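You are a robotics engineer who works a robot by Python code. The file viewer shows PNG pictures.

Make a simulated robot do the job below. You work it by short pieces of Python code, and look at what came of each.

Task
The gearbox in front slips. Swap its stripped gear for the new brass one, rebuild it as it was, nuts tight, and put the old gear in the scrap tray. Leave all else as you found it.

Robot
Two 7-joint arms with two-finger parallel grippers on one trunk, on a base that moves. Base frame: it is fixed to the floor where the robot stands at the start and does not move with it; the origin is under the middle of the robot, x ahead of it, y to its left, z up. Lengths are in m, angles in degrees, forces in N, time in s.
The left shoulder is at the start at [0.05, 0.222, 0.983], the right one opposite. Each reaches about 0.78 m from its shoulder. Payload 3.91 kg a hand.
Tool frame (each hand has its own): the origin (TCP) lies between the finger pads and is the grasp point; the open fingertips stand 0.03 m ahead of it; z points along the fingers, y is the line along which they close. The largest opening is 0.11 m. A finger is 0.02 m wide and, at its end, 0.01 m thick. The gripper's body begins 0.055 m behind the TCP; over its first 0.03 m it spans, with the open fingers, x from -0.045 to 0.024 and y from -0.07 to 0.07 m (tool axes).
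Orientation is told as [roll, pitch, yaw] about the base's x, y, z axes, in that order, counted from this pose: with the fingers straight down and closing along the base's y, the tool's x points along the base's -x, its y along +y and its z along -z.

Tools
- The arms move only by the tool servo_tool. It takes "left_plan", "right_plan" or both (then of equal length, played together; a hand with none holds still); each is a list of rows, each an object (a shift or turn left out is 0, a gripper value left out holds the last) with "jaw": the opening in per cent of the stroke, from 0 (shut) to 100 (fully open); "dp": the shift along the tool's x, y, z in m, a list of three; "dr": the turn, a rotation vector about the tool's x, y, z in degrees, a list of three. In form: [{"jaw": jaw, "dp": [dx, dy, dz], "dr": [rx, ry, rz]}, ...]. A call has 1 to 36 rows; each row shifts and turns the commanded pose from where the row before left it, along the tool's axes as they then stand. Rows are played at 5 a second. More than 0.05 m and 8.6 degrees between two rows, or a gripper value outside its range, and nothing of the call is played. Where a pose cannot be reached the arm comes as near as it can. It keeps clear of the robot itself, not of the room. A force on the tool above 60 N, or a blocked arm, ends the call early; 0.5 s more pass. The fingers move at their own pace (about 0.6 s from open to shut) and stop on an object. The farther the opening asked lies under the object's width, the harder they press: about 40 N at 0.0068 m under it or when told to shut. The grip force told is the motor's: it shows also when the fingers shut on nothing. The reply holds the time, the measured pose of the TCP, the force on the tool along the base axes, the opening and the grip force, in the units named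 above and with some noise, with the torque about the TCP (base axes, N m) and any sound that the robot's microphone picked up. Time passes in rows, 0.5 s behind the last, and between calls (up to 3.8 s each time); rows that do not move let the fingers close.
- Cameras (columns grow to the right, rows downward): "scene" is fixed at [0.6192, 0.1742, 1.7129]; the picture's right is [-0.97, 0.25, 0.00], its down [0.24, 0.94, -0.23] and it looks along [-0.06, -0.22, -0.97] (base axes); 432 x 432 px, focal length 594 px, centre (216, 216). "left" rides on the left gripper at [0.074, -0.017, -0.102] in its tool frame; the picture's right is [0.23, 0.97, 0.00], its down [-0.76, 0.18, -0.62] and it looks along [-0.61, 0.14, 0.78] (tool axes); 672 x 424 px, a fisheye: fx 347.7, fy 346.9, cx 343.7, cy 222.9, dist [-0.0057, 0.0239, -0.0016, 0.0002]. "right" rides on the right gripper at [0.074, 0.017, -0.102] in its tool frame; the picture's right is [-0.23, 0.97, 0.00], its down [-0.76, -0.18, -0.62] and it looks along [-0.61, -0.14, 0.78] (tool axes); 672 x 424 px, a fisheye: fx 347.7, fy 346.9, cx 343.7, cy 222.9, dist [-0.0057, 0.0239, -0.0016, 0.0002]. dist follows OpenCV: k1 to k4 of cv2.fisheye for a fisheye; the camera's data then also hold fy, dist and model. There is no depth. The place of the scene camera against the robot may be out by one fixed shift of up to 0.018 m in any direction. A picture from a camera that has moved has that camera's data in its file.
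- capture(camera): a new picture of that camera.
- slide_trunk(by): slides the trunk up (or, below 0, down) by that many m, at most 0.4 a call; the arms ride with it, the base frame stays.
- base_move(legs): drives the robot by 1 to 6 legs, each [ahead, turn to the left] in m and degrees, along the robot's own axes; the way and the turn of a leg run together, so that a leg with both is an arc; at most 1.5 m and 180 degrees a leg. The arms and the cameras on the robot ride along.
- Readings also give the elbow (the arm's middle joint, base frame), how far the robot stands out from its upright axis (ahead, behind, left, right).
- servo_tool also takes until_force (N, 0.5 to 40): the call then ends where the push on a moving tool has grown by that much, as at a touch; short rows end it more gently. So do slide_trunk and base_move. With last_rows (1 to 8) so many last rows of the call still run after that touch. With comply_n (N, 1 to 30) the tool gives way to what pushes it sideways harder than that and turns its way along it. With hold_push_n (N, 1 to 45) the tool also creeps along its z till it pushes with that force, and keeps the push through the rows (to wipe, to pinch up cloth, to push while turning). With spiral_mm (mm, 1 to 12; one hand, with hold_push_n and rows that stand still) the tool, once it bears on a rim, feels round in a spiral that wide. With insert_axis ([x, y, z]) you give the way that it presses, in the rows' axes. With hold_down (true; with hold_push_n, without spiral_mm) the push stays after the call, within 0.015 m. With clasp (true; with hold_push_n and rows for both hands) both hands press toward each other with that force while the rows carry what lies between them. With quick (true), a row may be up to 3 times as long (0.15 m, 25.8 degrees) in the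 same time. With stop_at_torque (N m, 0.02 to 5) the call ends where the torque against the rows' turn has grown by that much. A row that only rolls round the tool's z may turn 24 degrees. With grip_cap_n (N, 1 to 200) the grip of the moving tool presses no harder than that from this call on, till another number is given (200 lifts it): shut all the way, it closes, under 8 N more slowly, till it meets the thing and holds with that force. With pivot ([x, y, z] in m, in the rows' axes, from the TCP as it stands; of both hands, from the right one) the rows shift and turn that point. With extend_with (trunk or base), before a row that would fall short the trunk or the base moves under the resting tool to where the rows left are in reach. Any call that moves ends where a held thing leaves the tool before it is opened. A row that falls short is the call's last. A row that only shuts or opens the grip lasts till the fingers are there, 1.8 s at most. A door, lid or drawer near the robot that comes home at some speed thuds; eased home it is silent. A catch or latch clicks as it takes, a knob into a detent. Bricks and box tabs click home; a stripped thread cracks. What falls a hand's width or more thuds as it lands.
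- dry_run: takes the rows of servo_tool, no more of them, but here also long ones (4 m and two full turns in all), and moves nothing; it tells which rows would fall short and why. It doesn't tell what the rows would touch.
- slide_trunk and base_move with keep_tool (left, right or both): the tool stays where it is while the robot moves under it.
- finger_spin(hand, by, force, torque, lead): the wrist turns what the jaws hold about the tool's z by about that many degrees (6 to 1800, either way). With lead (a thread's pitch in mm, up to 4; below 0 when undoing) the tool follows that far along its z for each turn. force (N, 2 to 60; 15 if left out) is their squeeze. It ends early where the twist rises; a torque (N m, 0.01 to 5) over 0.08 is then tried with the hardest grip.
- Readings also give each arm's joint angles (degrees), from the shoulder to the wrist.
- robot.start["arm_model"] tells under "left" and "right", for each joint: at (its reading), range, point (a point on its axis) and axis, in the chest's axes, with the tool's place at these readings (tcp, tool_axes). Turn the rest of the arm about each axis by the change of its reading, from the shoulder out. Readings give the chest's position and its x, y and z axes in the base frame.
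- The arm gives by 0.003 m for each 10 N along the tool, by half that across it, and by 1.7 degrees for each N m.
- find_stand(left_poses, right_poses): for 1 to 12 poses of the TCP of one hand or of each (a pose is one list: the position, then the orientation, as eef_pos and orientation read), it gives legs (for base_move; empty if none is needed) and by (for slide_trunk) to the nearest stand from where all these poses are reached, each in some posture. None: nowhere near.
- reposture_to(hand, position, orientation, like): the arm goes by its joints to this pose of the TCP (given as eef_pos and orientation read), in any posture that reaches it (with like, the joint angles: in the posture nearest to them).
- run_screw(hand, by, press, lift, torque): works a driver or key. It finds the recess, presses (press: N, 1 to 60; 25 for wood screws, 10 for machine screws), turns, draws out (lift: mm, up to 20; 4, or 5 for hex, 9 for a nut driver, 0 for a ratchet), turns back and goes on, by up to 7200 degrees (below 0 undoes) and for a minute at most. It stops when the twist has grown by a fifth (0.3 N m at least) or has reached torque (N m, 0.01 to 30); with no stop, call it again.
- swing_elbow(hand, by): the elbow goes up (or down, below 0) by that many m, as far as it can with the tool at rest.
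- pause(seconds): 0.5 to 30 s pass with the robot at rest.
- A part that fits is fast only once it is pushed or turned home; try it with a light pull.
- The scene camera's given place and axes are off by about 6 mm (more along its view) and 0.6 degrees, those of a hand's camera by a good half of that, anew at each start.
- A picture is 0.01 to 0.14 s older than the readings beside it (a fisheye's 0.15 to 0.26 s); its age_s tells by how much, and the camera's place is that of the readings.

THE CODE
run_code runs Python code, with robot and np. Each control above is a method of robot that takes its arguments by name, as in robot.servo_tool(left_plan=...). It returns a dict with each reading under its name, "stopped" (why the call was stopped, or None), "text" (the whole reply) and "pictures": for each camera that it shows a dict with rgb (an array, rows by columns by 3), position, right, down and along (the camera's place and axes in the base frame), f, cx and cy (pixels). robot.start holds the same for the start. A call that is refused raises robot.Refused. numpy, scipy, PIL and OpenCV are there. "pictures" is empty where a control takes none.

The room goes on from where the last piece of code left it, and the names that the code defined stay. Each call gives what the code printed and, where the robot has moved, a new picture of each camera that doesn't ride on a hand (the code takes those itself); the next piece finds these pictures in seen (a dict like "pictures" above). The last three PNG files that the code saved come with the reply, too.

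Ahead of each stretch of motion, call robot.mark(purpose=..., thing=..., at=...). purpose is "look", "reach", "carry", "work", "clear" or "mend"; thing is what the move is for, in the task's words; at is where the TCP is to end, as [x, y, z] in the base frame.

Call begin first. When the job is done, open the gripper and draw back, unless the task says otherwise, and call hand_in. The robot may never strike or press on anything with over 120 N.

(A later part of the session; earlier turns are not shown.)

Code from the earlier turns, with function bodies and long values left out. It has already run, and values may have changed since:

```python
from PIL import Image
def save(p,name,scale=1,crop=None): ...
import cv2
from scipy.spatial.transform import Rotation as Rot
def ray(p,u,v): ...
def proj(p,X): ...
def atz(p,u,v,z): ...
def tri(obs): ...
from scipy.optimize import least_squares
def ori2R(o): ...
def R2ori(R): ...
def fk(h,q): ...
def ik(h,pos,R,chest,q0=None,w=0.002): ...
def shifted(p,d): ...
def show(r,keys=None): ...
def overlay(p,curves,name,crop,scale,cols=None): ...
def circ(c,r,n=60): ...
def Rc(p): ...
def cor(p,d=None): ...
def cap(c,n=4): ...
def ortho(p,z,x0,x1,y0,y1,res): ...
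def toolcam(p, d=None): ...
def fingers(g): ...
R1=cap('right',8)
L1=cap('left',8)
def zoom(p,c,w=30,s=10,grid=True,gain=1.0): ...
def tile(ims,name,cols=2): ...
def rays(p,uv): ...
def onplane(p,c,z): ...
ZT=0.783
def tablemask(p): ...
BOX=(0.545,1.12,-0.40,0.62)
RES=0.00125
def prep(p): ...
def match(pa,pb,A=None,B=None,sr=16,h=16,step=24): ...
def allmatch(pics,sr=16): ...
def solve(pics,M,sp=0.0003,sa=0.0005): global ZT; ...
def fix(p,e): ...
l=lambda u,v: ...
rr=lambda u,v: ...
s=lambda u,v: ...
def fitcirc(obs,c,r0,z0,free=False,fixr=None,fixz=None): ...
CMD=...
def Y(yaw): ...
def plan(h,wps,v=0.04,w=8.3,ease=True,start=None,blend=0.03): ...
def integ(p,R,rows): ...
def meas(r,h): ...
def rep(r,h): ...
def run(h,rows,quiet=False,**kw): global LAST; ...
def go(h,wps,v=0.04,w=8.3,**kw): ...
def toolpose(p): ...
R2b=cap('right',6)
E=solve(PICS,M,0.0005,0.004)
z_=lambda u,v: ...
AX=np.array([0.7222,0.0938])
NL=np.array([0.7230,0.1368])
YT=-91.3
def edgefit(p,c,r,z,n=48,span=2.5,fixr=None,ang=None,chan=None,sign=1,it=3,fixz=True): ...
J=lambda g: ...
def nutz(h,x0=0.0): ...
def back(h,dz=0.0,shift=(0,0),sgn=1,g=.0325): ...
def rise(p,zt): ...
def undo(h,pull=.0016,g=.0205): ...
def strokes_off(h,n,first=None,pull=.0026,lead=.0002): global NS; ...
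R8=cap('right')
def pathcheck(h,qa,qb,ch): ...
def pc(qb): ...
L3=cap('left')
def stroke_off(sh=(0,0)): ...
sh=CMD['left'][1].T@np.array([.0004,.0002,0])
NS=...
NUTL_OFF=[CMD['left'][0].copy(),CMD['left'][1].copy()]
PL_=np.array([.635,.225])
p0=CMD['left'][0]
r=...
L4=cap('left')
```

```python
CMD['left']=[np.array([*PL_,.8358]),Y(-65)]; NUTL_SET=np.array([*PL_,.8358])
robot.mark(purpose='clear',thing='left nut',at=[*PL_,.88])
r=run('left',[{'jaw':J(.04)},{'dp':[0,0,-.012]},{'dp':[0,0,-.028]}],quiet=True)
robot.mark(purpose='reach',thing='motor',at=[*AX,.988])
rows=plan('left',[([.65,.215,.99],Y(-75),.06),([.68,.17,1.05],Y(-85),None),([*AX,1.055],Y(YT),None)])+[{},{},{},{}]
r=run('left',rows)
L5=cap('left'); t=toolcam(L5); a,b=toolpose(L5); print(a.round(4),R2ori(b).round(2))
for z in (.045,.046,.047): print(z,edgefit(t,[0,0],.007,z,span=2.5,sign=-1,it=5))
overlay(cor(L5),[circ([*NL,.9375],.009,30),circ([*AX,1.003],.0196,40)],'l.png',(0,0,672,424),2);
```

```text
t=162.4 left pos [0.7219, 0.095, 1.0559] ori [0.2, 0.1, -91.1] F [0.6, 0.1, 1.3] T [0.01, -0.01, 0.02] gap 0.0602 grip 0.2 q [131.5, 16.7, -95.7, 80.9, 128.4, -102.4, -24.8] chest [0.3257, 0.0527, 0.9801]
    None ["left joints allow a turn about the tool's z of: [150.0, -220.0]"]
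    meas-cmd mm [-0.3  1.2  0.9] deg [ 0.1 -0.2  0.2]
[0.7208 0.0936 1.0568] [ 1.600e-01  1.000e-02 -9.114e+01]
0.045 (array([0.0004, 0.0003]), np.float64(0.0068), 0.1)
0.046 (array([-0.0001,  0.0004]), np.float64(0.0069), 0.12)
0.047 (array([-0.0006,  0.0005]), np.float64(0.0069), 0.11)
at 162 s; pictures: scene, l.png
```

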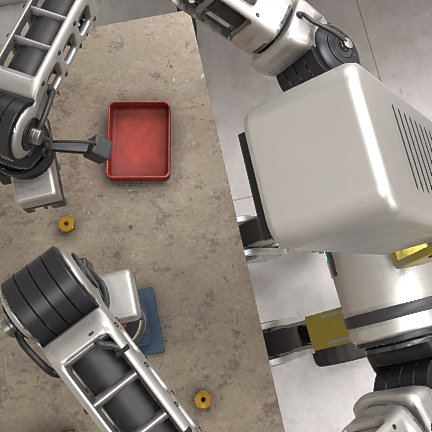

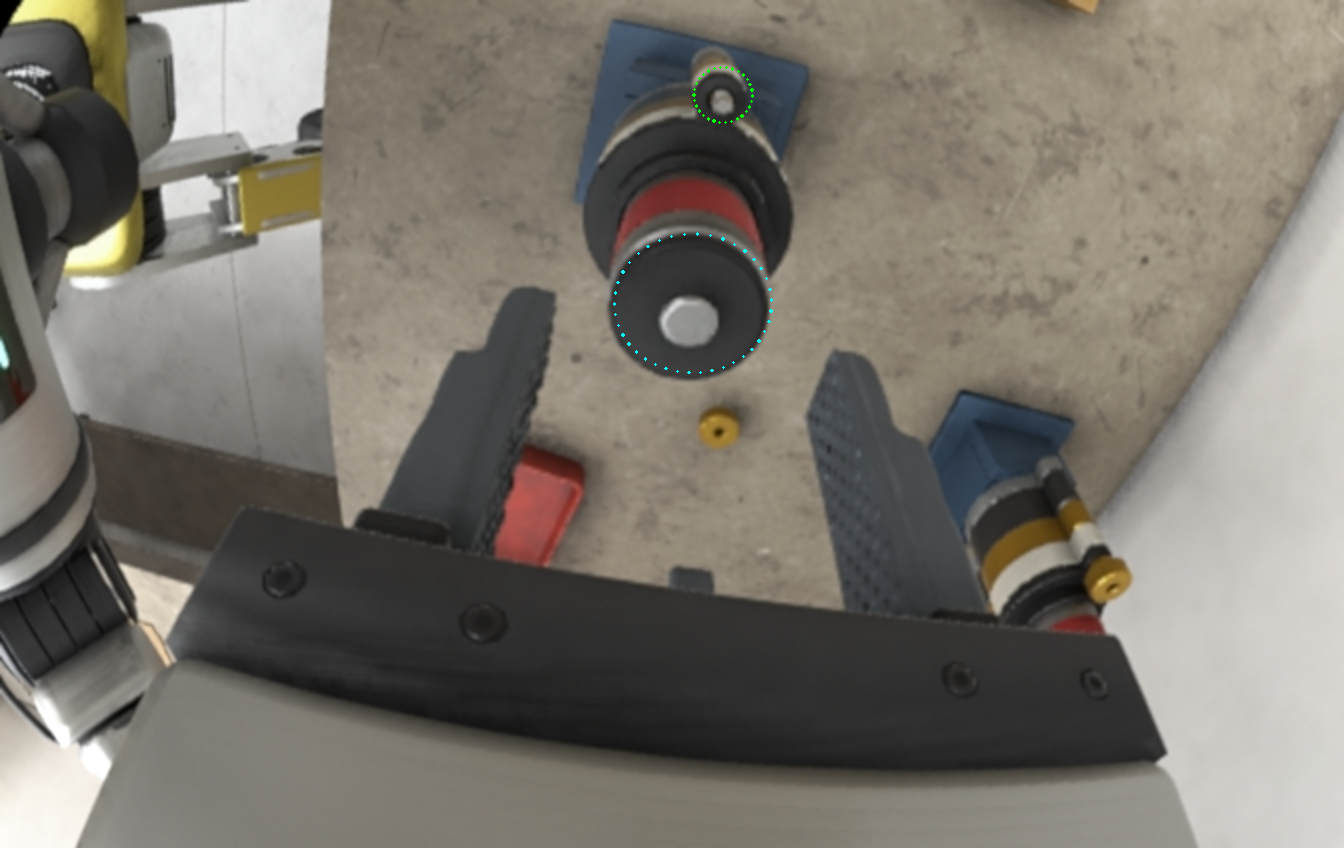

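```python
r=run('left',[{'dp':[-.0003,.0004,.015]},{'dp':[0,0,.025]},{'dp':[0,0,.02]},{'dp':[0,0,.008]},{},{'jaw':J(.034)},{},{},{}])
MOT_GRIP=[CMD['left'][0].copy(),CMD['left'][1].copy()]; print(MOT_GRIP[0])
LM0=cap('left'); save(LM0,'l0.png',2)
robot.mark(purpose='carry',thing='motor',at=[.8624,.2678,.89])
r=run('left',[{'dp':[0,0,-.003]}]*2+[{'dp':[0,0,-.005]}]*7+[{},{},{}],until_force=14)
LM1=cap('left'); save(LM1,'l.png',2); RM1=cap('right'); save(RM1,'r.png',2)
```

```text
t=164.7 left pos [0.7215, 0.0954, 0.9873] ori [0.2, 0.1, -91.2] F [0.1, 0.5, -0.4] T [-0.01, 0.01, -0.07] gap 0.0417 grip 39.5 q [126.5, 19.6, -98.8, 91.4, 124.1, -93.5, -21.3] chest [0.3257, 0.0527, 0.9801]
    None ["left joints allow a turn about the tool's z of: [160.0, -220.0]"]
    meas-cmd mm [-1.1  1.9  0.3] deg [ 0.1 -0.2  0.1]
[0.72259309 0.093491   0.987     ]
t=167.3 left pos [0.7208, 0.0937, 1.0294] ori [0.1, 0.0, -91.1] F [0.3, -0.3, -4.2] T [0.0, -0.02, -0.03] gap 0.0417 grip 40.0 q [128.9, 18.1, -95.9, 85.5, 126.2, -99.2, -22.8] chest [0.3259, 0.0527, 0.9801]
    None ["left joints allow a turn about the tool's z of: [150.0, -220.0]"]
    meas-cmd mm [-1.8  0.2  1.4] deg [-0.  -0.1  0.2]
at 167 s; pictures: scene, l0.png, l.png, r.png
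```

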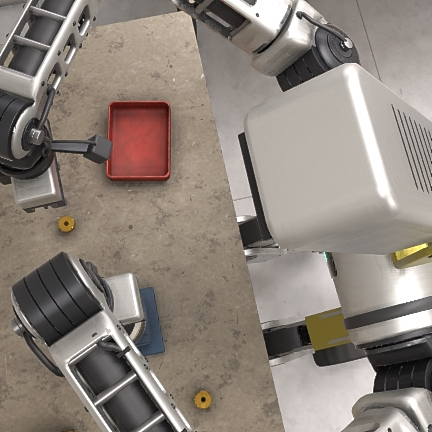

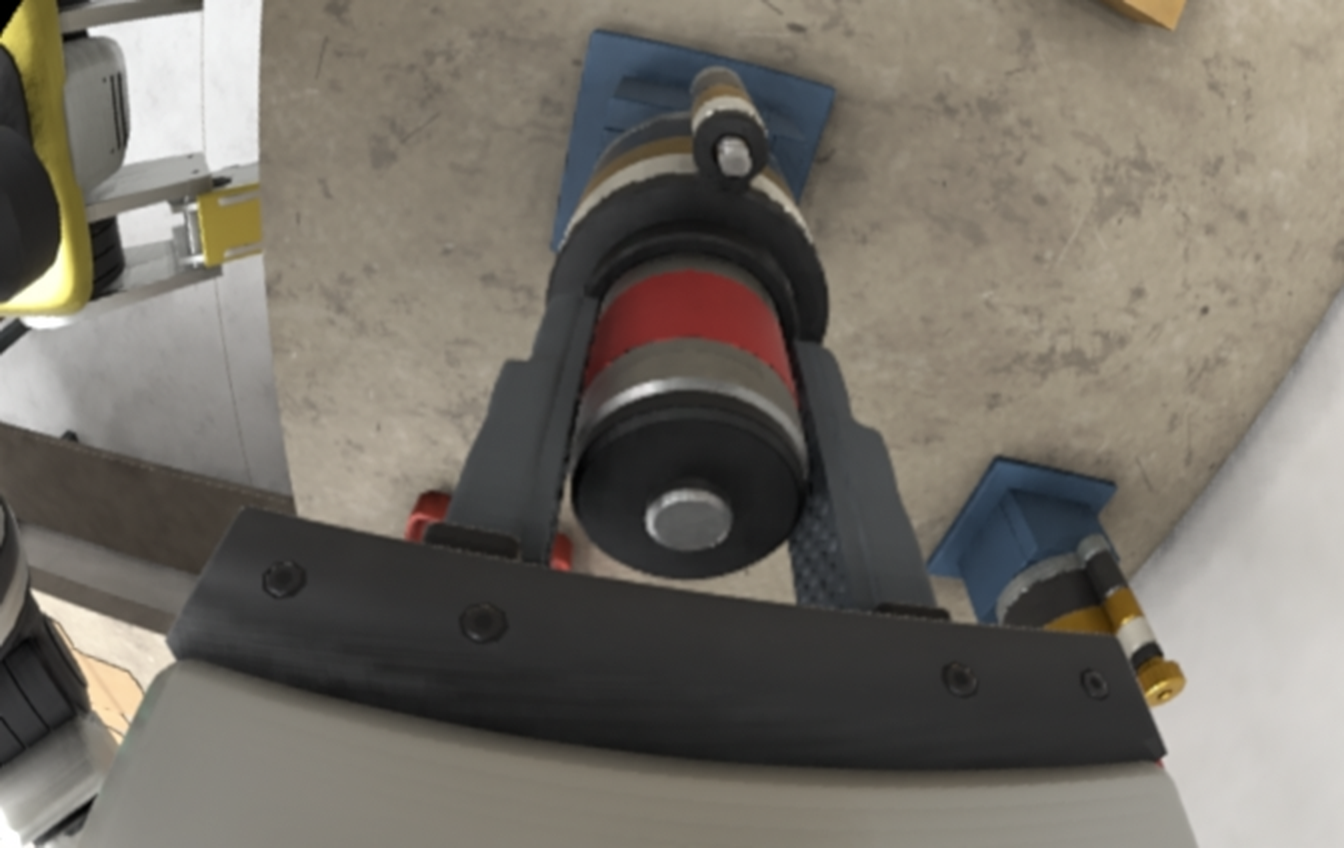

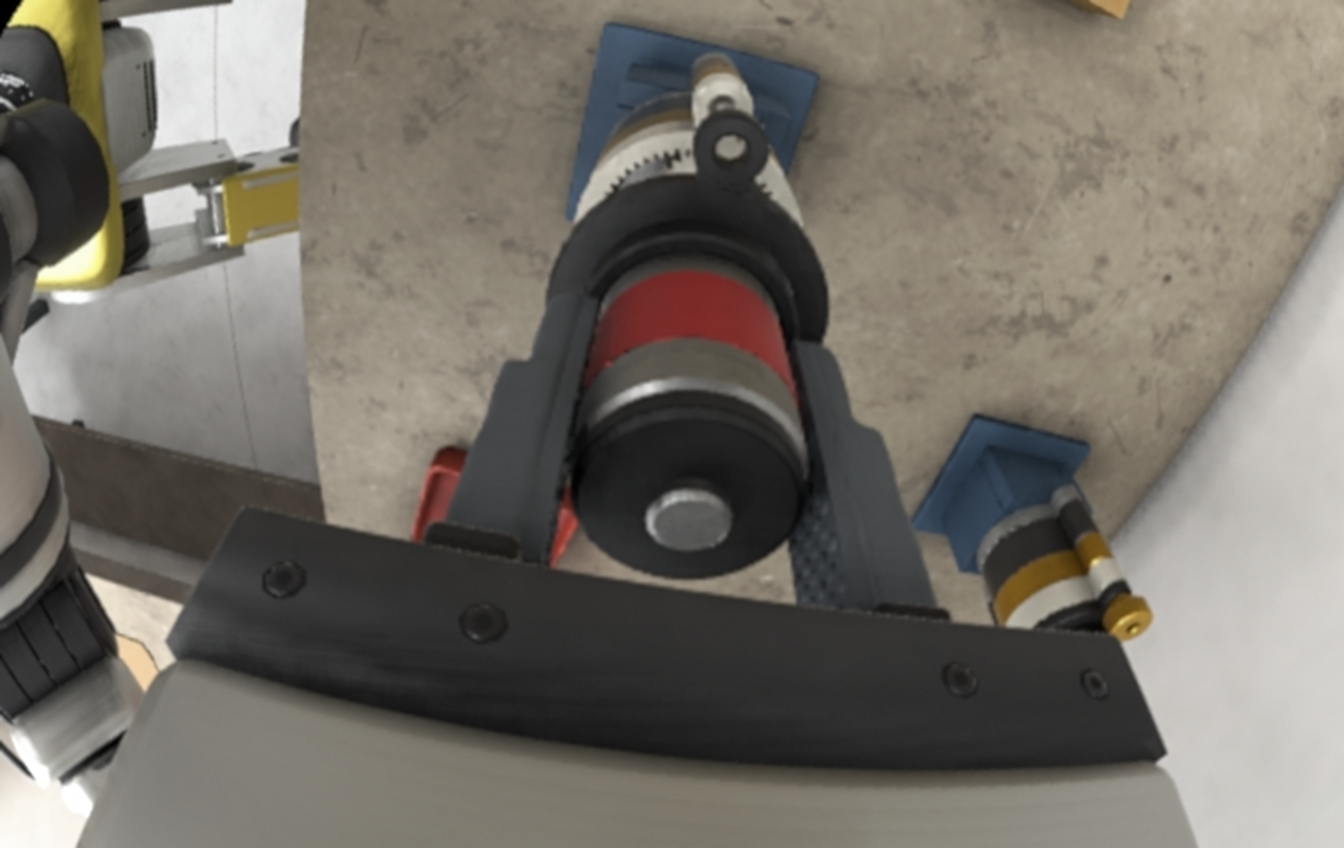

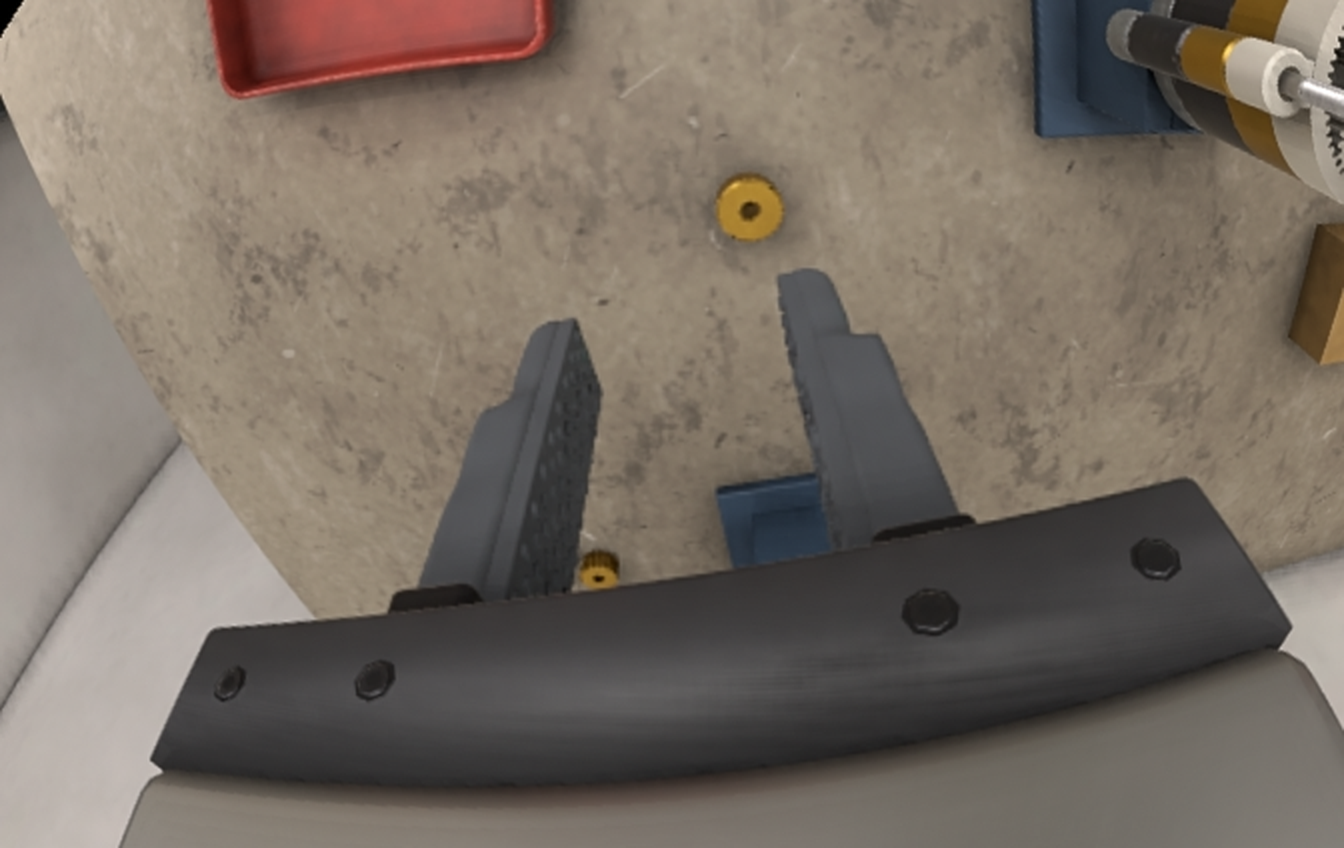

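```python
rows=plan('left',[([.7226,.0945,1.045],None,None),([.75,.17,1.045],None,None),([.80,.33,.98],None,None)])+[{},{},{},{}]
r=run('left',rows)
L6=cap('left'); save(L6,'l.png',2); S2=cap('scene',12); save(S2,'s.png',12,(70,275,160,365))
H1=np.array([.8624,.2678]);H2=np.array([.8656,.3681])
for p in (L1,R1,L6):
    print([edgefit(cor(p),H,.006,.8285,span=3.5,it=5) for H in (H1,H2)])
```

```text
t=170.0 left pos [0.8007, 0.3304, 0.9785] ori [0.1, 0.0, -91.1] F [-0.4, -0.5, -3.9] T [0.01, 0.01, 0.0] gap 0.0417 grip 39.3 q [123.0, 46.2, -104.1, 82.5, 110.9, -102.9, -55.5] chest [0.3257, 0.0522, 0.9815]
    None ["left joints allow a turn about the tool's z of: [120.0, -240.0]"]
    meas-cmd mm [ 0.7  0.4 -1.5] deg [-0.  -0.1  0.2]
[(array([0.8627, 0.2692]), np.float64(0.0057), 0.22), (array([0.8658, 0.3689]), np.float64(0.007), 0.39)]
[(array([0.8634, 0.2712]), np.float64(0.0063), 0.18), (array([0.8668, 0.371 ]), np.float64(0.0072), 0.19)]
[(array([0.8626, 0.2677]), np.float64(0.006), 1.32), (array([0.8646, 0.3692]), np.float64(0.0073), 0.15)]
at 170 s; pictures: scene, l.png, s.png
```

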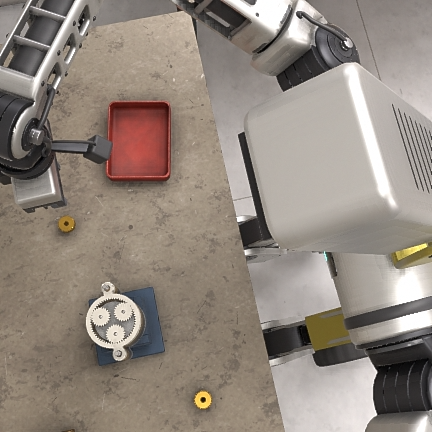

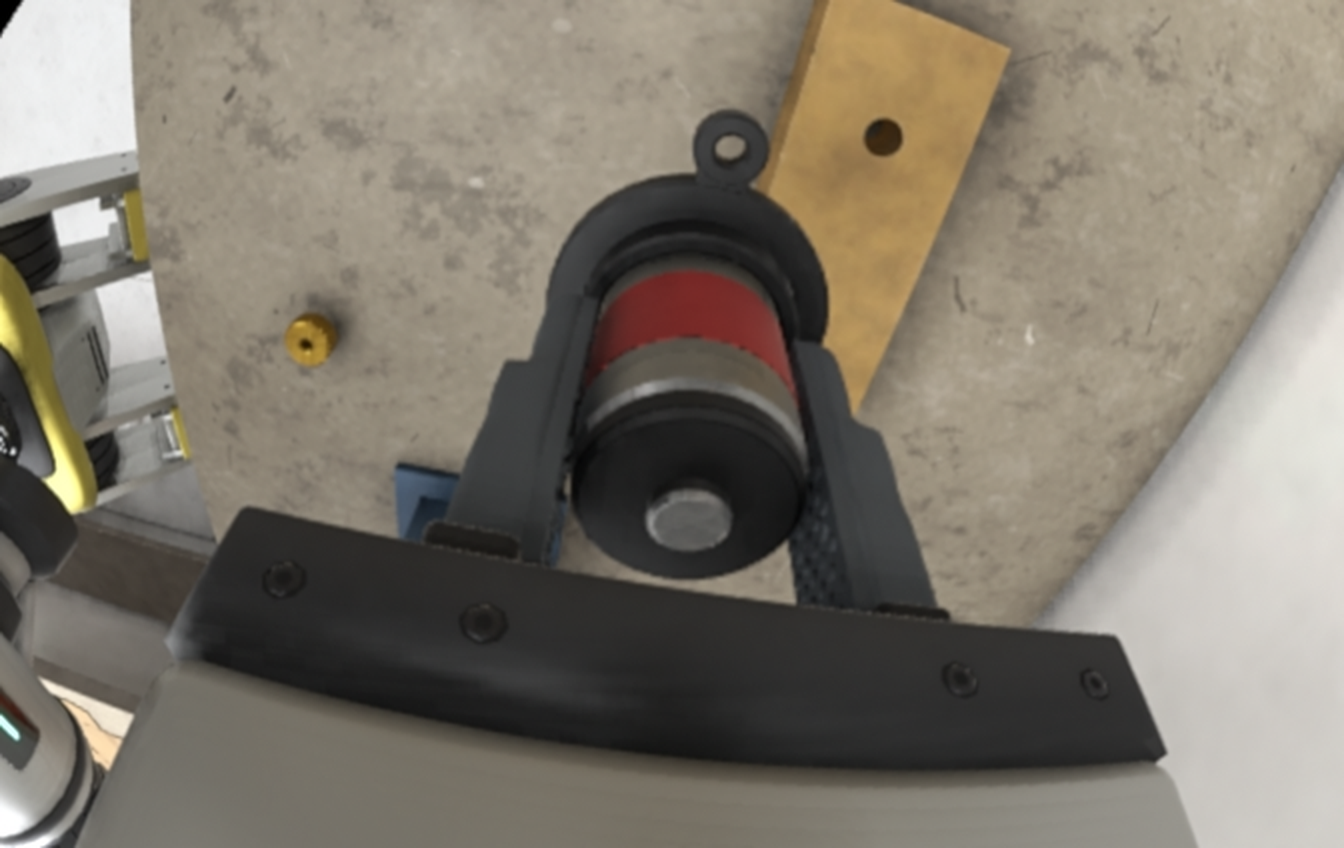

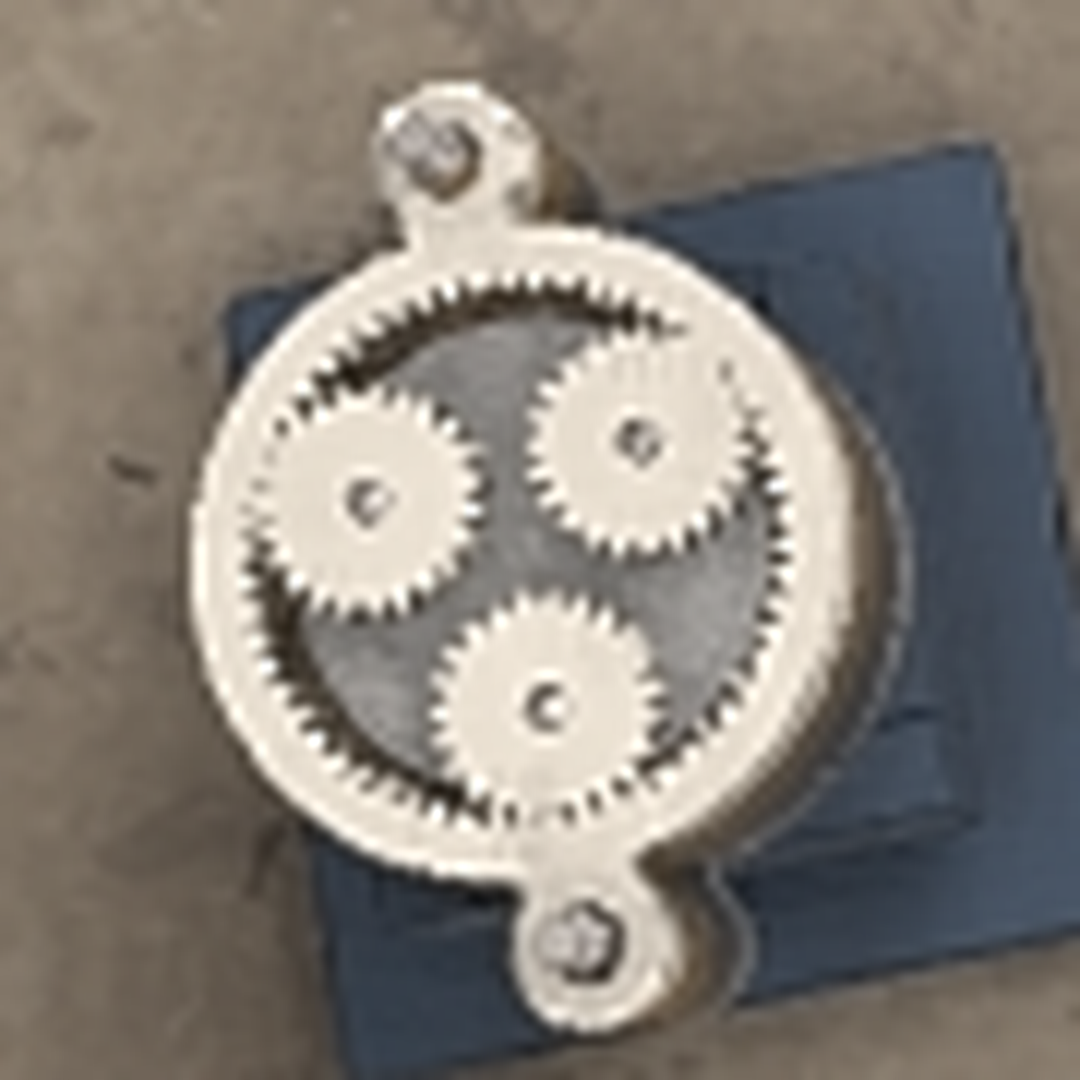

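```python
cS2=fix(S2,E[4])
ZP=.928
pl=[atz(cS2,70+u/12-.5,275+v/12-.5,ZP)[:2] for u,v in [(367,502),(638,443),(547,707)]]
c0=np.mean(pl,0); print(c0,[ (np.linalg.norm(p-c0).round(4),np.degrees(np.arctan2(*(p-c0)[::-1])).round(1)) for p in pl])
def polar(p,c,z,r0,r1,nr=60,nt=720):
    rs=np.linspace(r0,r1,nr);ts=np.linspace(0,2*np.pi,nt,endpoint=False); Rr,T=np.meshgrid(rs,ts,indexing='ij')
    uv=proj(p,np.stack([c[0]+Rr*np.cos(T),c[1]+Rr*np.sin(T),np.full_like(T,z)],-1)).astype('float32')
    return cv2.remap(np.asarray(p['rgb']).astype('uint8'),uv[...,0],uv[...,1],cv2.INTER_CUBIC),rs
def teeth(p,c,z,r0,r1,lo=8,hi=70):
    im,rs=polar(p,c,z,r0,r1); g=im.astype(float).mean(2); F=np.abs(np.fft.rfft(g-g.mean(1,keepdims=True),axis=1))[:,lo:hi]
    i,j=np.unravel_index(F.argmax(),F.shape); return j+lo,rs[i].round(4),np.round(F[i,max(j-2,0):j+3]/720,1),im
ims=[]
for p in pl:
    n,rr_,f_,im=teeth(cS2,p,ZP,.008,.015,14,32); print(n,rr_,f_); ims.append(im)
n,rr_,f_,im=teeth(cS2,c0,ZP,.024,.036,40,70); print('ring',n,rr_,f_); ims.append(im)
Image.fromarray(np.vstack(ims)).resize((1440,720),Image.BICUBIC).save('a.png')
G=np.array([.9673,-.1998])
tile([zoom(p,proj(cor(p),[*G,.808]),18,14) for p in (R2b,R8,L3,R1)],'b.png')
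for p in (R2b,R8,L3,R1): print(np.linalg.norm(cor(p)['position']-[*G,.808])/347.7*1000,'mm/px')
```

```text
[0.72281871 0.09351219] [(np.float64(0.0173), np.float64(-31.3)), (np.float64(0.0171), np.float64(-151.5)), (np.float64(0.0172), np.float64(89.2))]
23 0.0118 [ 0.5  7.5 21.   3.7  6.1]
23 0.0116 [ 1.2 13.5 15.4  2.6  3.4]
23 0.0118 [ 3.6  2.5 22.1  4.9  2.8]
ring 58 0.0289 [ 1.6  4.6 20.2  3.6  1.3]
1.5110753298065496 mm/px
1.1384596169091017 mm/px
1.5586599901039058 mm/px
1.5890236089090493 mm/px
at 170 s; pictures: a.png, b.png
```

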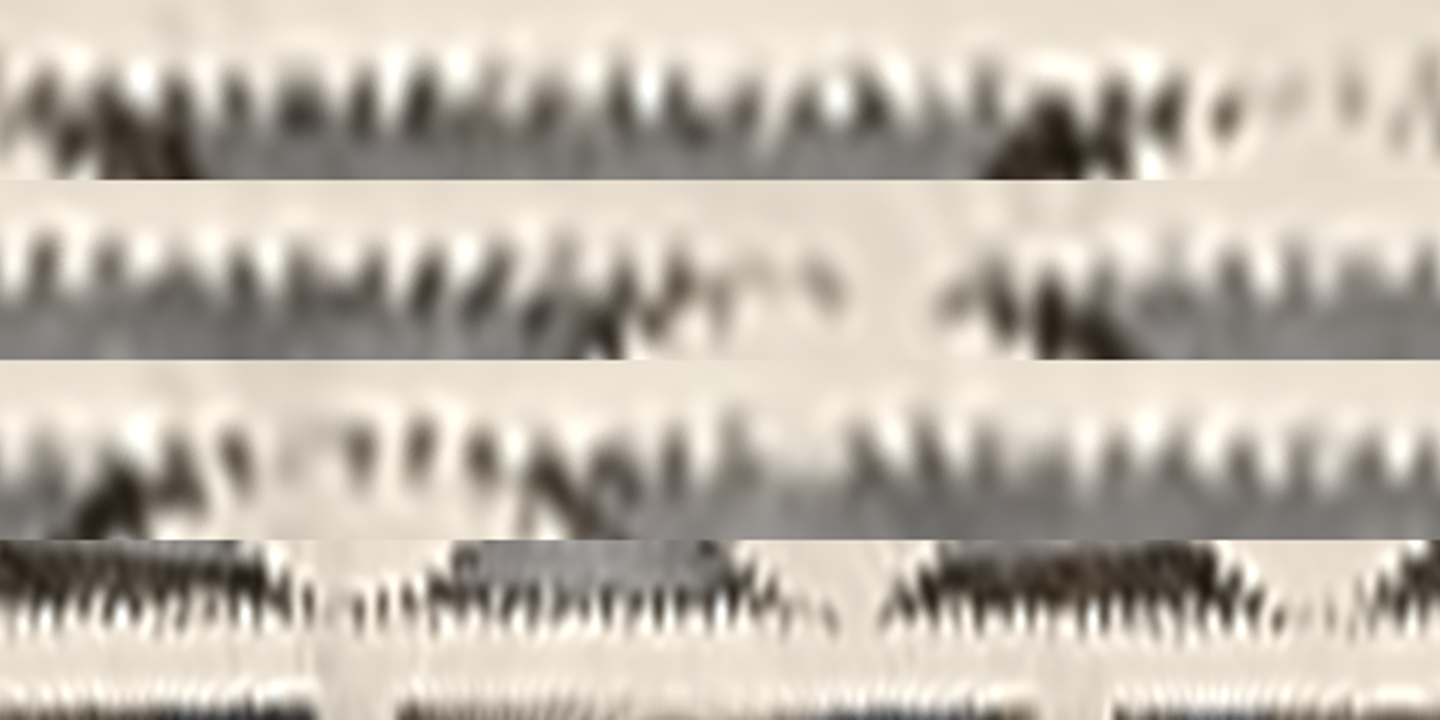

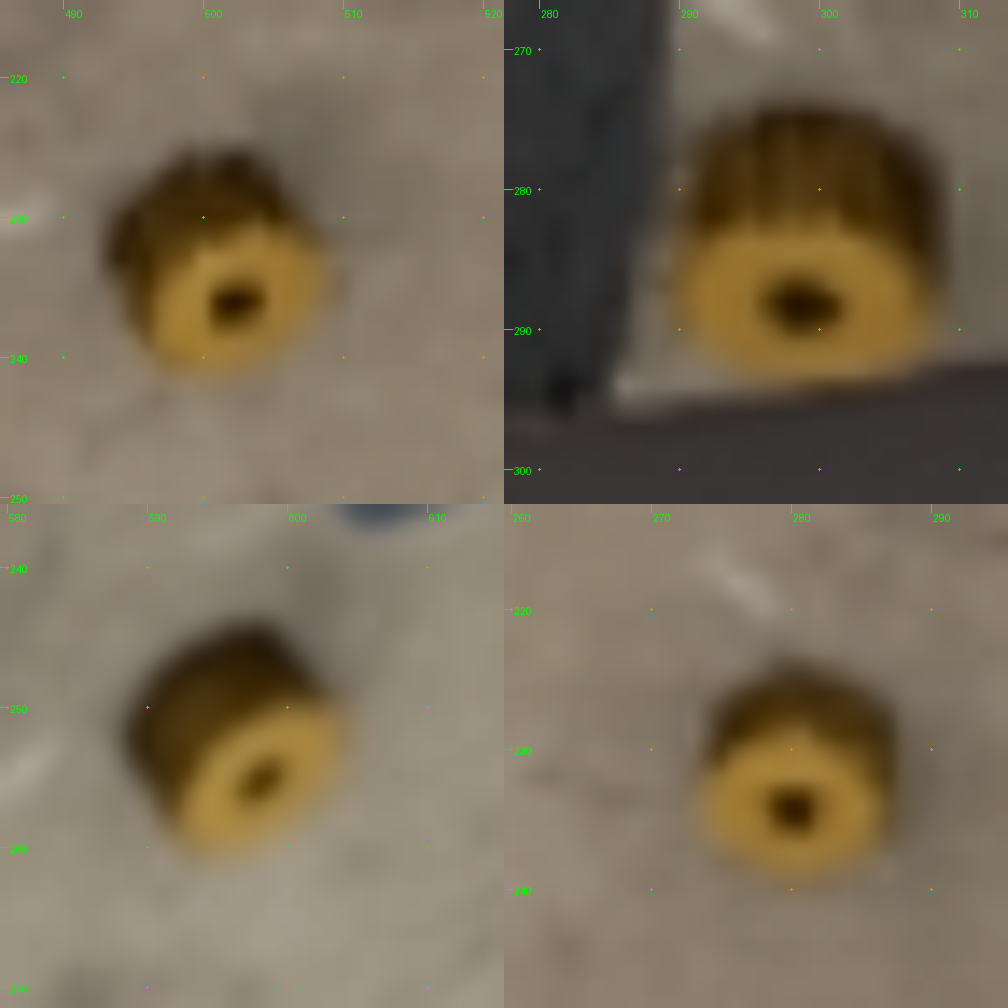

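```python
def t2w(h,v): return CMD[h][0]+CMD[h][1]@np.array(v,float)
t=toolcam(L6)
ms=edgefit(t,[0,0],.0069,-.022,span=2.5,sign=-1,it=5); print('motor shaft in tool',ms, 'lug',edgefit(t,[.043,0],.0035,.0495,span=2,sign=1,it=5),edgefit(t,[.043,0],.009,.0495,span=2,sign=1,it=5,ang=(-100,100)))
zt=CMD['left'][0][2]-.0008-.8285
g=CMD['left'][1].T@(np.array([*H2,.8285])-CMD['left'][0]); c=edgefit(t,g[:2],.0072,zt,span=3,it=5); print(c,t2w('left',[*c[0],zt]))
H2=t2w('left',[*c[0],zt])[:2]; H1=H2-[.0032,.1003]; print(H1)
off=CMD['left'][1]@np.array([*ms[0],0]); tgt=H1-off[:2]
r=go('left',[([tgt[0]-.008,tgt[1]+.008,.94],None,None),([*tgt,.915],None,None),([*tgt,.908],None,None)],v=.03)
r=run('left',[{'dp':[0,0,.003]}]*9,until_force=4)
L7=cap('left'); save(L7,'l.png',2)
```

```text
motor shaft in tool (array([0.0007, 0.0001]), np.float64(0.0069), 0.06) lug (array([ 0.0423, -0.0002]), np.float64(0.0044), 0.1) (array([ 0.0433, -0.0007]), np.float64(0.0082), 0.11)
(array([0.0391, 0.0645]), np.float64(0.0073), 0.14) [0.86537047 0.3676266  0.8293    ]
[0.86217047 0.2673266 ]
t=171.6 left pos [0.8639, 0.267, 0.9095] ori [0.1, 0.0, -91.1] F [0.0, -0.3, -3.2] T [-0.02, -0.02, -0.03] gap 0.0417 grip 39.7 q [112.8, 32.3, -105.9, 70.5, 108.9, -93.3, -55.3] chest [0.3278, 0.0528, 0.9807]
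    None ["left joints allow a turn about the tool's z of: [110.0, -240.0]"]
    meas-cmd mm [1.8 0.4 1.5] deg [-0.  -0.1  0.2]
t=173.6 left pos [0.8625, 0.2675, 0.8932] ori [0.1, 0.0, -91.1] F [-0.2, -1.0, -1.7] T [0.0, -0.01, 0.01] gap 0.0417 grip 40.1 q [111.1, 33.0, -105.9, 72.0, 107.8, -91.6, -54.5] chest [0.3277, 0.0527, 0.9806]
    stopped in row 7 (left hand): the force on the tool changed by as much as was asked; the commanded pose now lies on the row's line, as far along as the tool got ["left joints allow a turn about the tool's z of: [120.0, -240.0]", "stopped in row 7 (left hand): the force on the tool changed by as much as was asked; the commanded pose now lies on the row's line, as far along as the tool got"]
    meas-cmd mm [ 0.4  0.9 12.2] deg [-0.  -0.1  0.2]
at 174 s; pictures: scene, l.png
```

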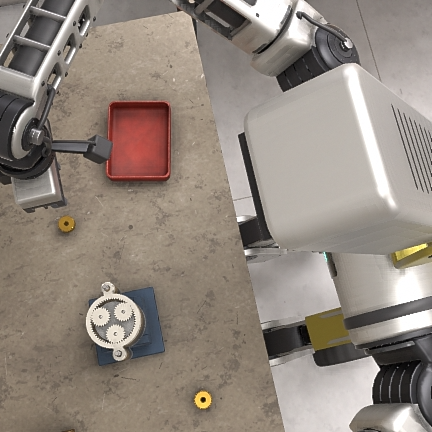

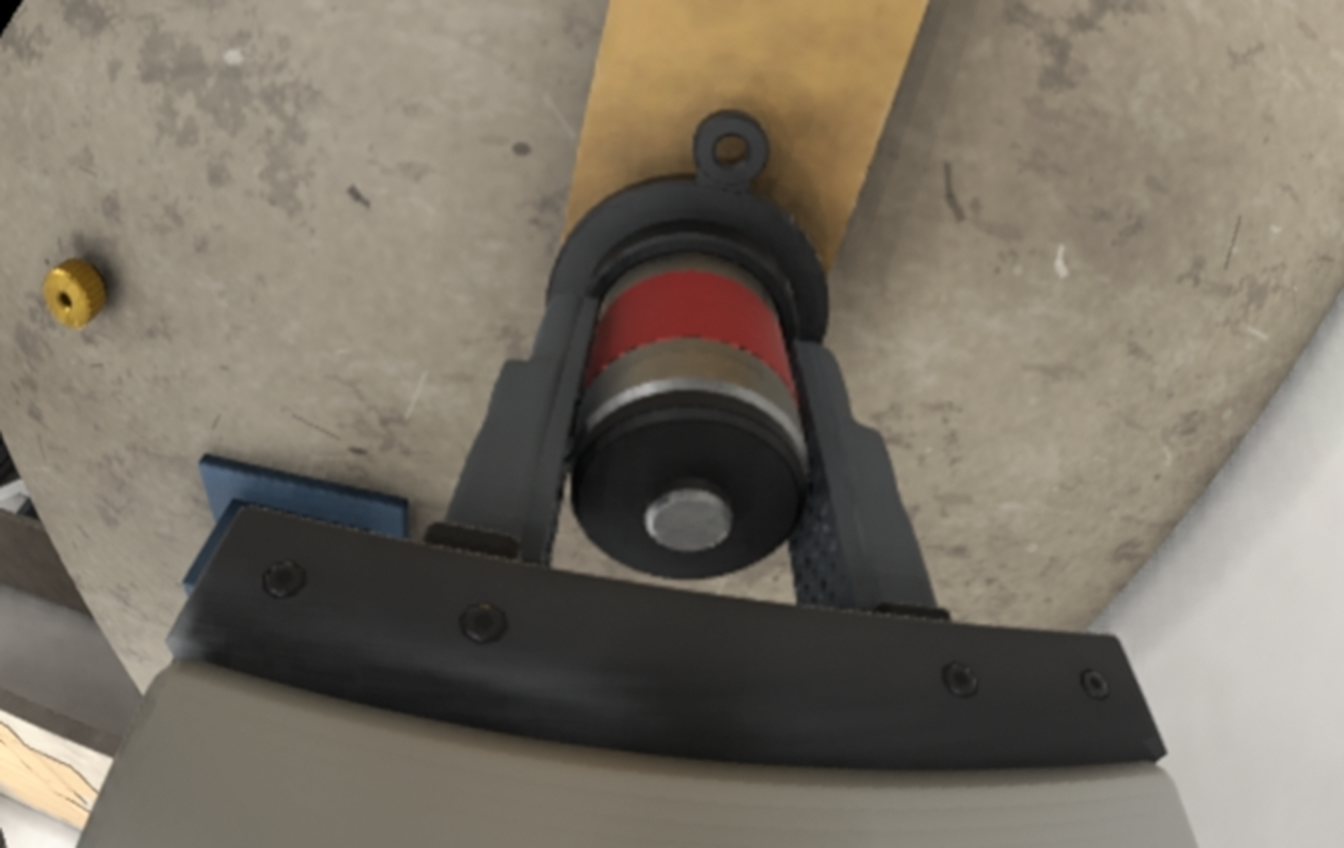

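```python
def withpose(p,pos,R):
    t=toolcam(p); q=dict(p); q['position']=pos+R@t['position']
    for k in ('right','down','along'): q[k]=R@t[k]
    q['fixed']=True; return q
def prep(p,box=None,res=None):
    o,Pp,uv=ortho(p if p.get('fixed') else cor(p),ZT,*(box or BOX),res or RES)
    m=cv2.remap(tablemask(p),uv[...,0],uv[...,1],cv2.INTER_NEAREST,borderValue=0)
    g=o.astype('float32').mean(2); g=cv2.GaussianBlur(g,(0,0),1.0)-cv2.GaussianBlur(g,(0,0),6)
    return g,m,uv
def locate(p,refs,guess=None,res=.0008,v=True,sa=.003):
    """tool pose of picture p against reference pictures with fixed poses"""
    pos,R=guess or toolpose(p); box=(max(.545,pos[0]-.25),min(1.12,pos[0]+.25),max(-.4,pos[1]-.27),min(.62,pos[1]+.27))
    q=withpose(p,pos,R); A=prep(q,box,res); U=[];X=[]
    for f_ in refs:
        m=match(q,f_,A,prep(f_,box,res),sr=8,h=16,step=20)
        if len(m): U.append(m[:,:2]); X.append(onplane(f_,rays(f_,m[:,2:]),ZT))
    U=np.vstack(U);X=np.vstack(X); c=rays(q,U)
    def f(x):
        w=withpose(p,pos+x[:3],Rot.from_rotvec(x[3:]).as_matrix()@R)
        return np.r_[((onplane(w,c,ZT)-X)[:,:2]/.0003).ravel(),x[:3]/.003,x[3:]/sa]
    s_=least_squares(f,np.zeros(6),loss='soft_l1',x_scale=.001); x=s_.x; Rn=Rot.from_rotvec(x[3:]).as_matrix()@R
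    if v: print('locate n',len(U),'med',(np.median(abs(s_.fun))*.3).round(2),'pos',(pos+x[:3]).round(4),'ori',R2ori(Rn).round(2),'shift',(x[:3]*1000).round(1))
    return pos+x[:3],Rn
w6=withpose(L6,*toolpose(L6)); h2=edgefit(w6,H2,.0072,.8285,span=3,it=5); print(h2)
p7,R7_=locate(L7,[w6]); print('pinion',p7+R7_@[.0007,.0001,.065],'hole1',h2[0]-[.0032,.1003])
w7=withpose(L7,p7,R7_)
for uv in [(608,2),(590,110),(568,220),(928,2),(885,130),(832,262)]: print(atz(w7,uv[0]/2-.5,uv[1]/2-.5,.8285).round(4))
for uv in [(828,2),(775,170),(1010,48),(858,412)]: print(atz(w6,uv[0]/2-.5,uv[1]/2-.5,.8285).round(4))
```

```text
(array([0.8645, 0.3692]), np.float64(0.0073), 0.11)
locate n 182 med 0.05 pos [0.8611 0.2673 0.8936] ori [ 5.000e-02  3.000e-02 -9.104e+01] shift [-0.8  1.2  0.3]
pinion [0.86128176 0.2679927  0.82860044] hole1 [0.8613 0.2689]
[0.8283 0.3358 0.8285]
[0.8287 0.3094 0.8285]
[0.8275 0.2802 0.8285]
[0.8989 0.3543 0.8285]
[0.8984 0.3207 0.8285]
[0.8962 0.283  0.8285]
[0.8308 0.412  0.8285]
[0.8287 0.3463 0.8285]
[0.9003 0.418  0.8285]
[0.896  0.2477 0.8285]
at 174 s; pictures: none, as the robot has not moved
```

```python
r=run('left',[{},{},{}],hold_push_n=8,spiral_mm=3)
L7b=cap('left'); save(L7b,'l.png',2); p7,R7_=locate(L7b,[w6])
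```

```text
t=179.1 left pos [0.863, 0.2699, 0.8856] ori [0.5, 0.3, -91.1] F [0.5, 1.1, -1.8] T [-0.03, 0.02, -0.03] gap 0.0417 grip 39.6 q [109.9, 34.0, -105.2, 73.2, 106.3, -91.0, -54.1] chest [0.3277, 0.0527, 0.9805]
    stopped in row 3 (left hand): it sank and bears again, or is held from two sides; the commanded pose is now the measured one ["left joints allow a turn about the tool's z of: [120.0, -240.0]", 'the left tool went since the first touch: [-0.0007, 0.0032, -0.0086]', 'stopped in row 3 (left hand): it sank and bears again, or is held from two sides; the commanded pose is now the measured one']
    meas-cmd mm [ 0.5  2.4 -7.6] deg [ 0.3 -0.4 -0. ]
locate n 174 med 0.06 pos [0.8602 0.2706 0.8849] ori [ 3.100e-01  8.000e-02 -9.104e+01] shift [-0.7  0.1  0.8]
at 179 s; pictures: scene, l.png
```

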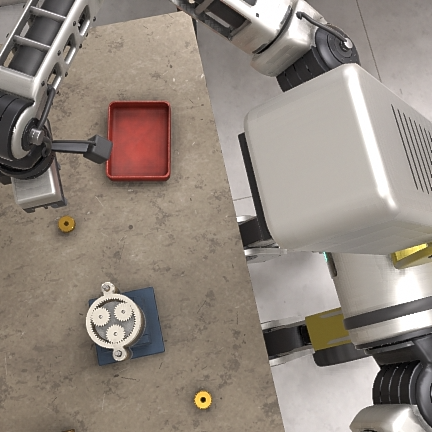

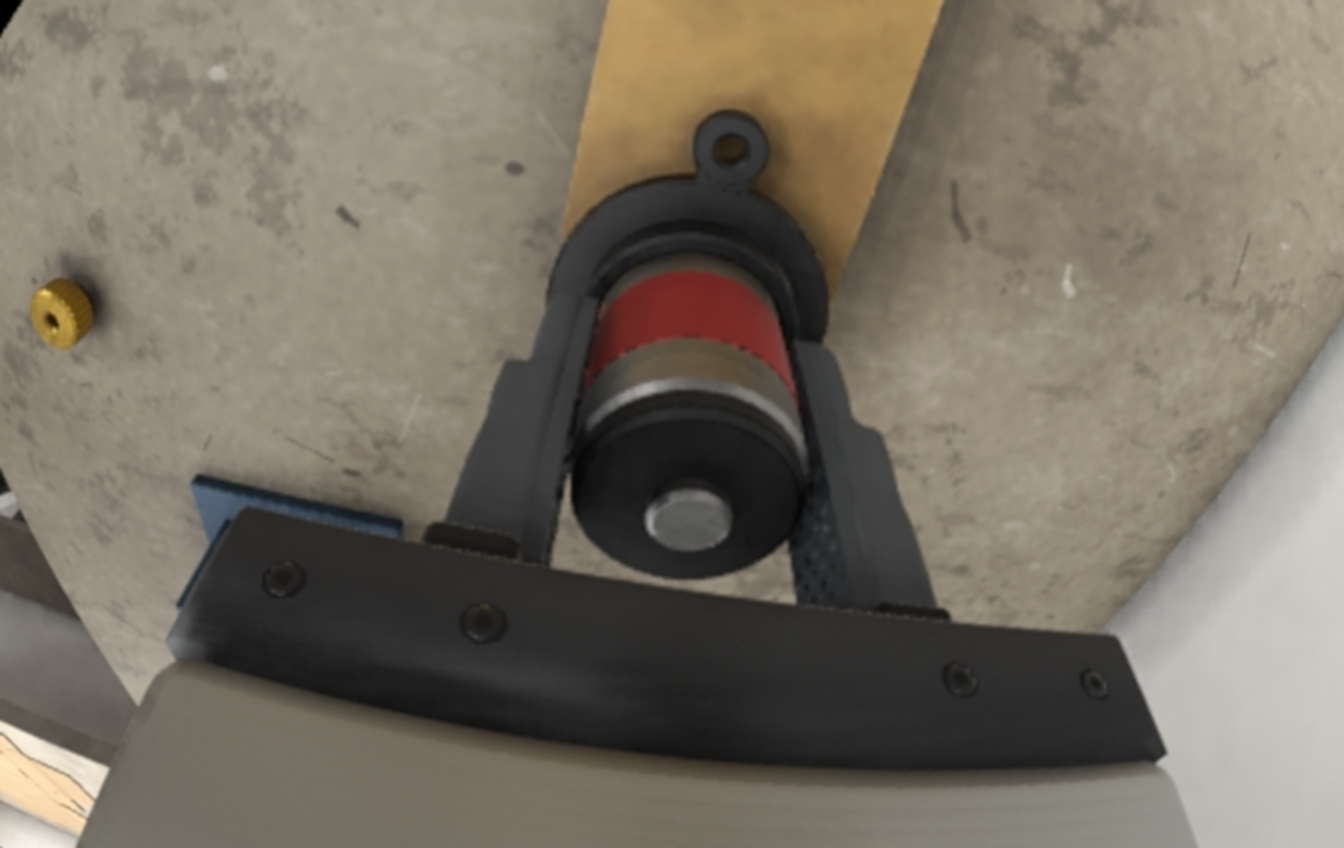

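```python
MOT_SET=[np.array([.862,.2703,.8853]),ori2R([.4,.2,-91.1])]; CMD['left']=[MOT_SET[0].copy(),MOT_SET[1].copy()]; LMS=L7b
robot.mark(purpose='clear',thing='motor',at=[.862,.27,.96])
r=run('left',[{'jaw':J(.065)},{},{'dp':[0,0,-.015]},{'dp':[0,0,-.035]},{'dp':[0,0,-.025]}],quiet=True)
robot.mark(purpose='reach',thing='white ring',at=[*AX,.944])
rows=plan('left',[([.79,.18,1.0],Y(YT),.088),([AX[0]+.005,AX[1]+.005,1.0],None,None),([*AX,.985],None,None)])+[{},{},{},{}]
r=run('left',rows)
L8=cap('left',8); save(L8,'l.png',2); zoom(L8,(345,150),80,7,grid=False).save('a.png')
```

```text
t=183.3 left pos [0.7222, 0.0938, 0.9867] ori [-0.1, 0.0, -91.1] F [-0.2, -0.9, 0.3] T [-0.02, -0.01, 0.01] gap 0.0875 grip 0.0 q [123.5, 19.9, -95.4, 91.4, 121.7, -95.5, -19.7] chest [0.3262, 0.0531, 0.9816]
    None ["left joints allow a turn about the tool's z of: [160.0, -220.0]"]
    meas-cmd mm [0.  0.  1.7] deg [0.  0.1 0.2]
at 183 s; pictures: scene, l.png, a.png
```

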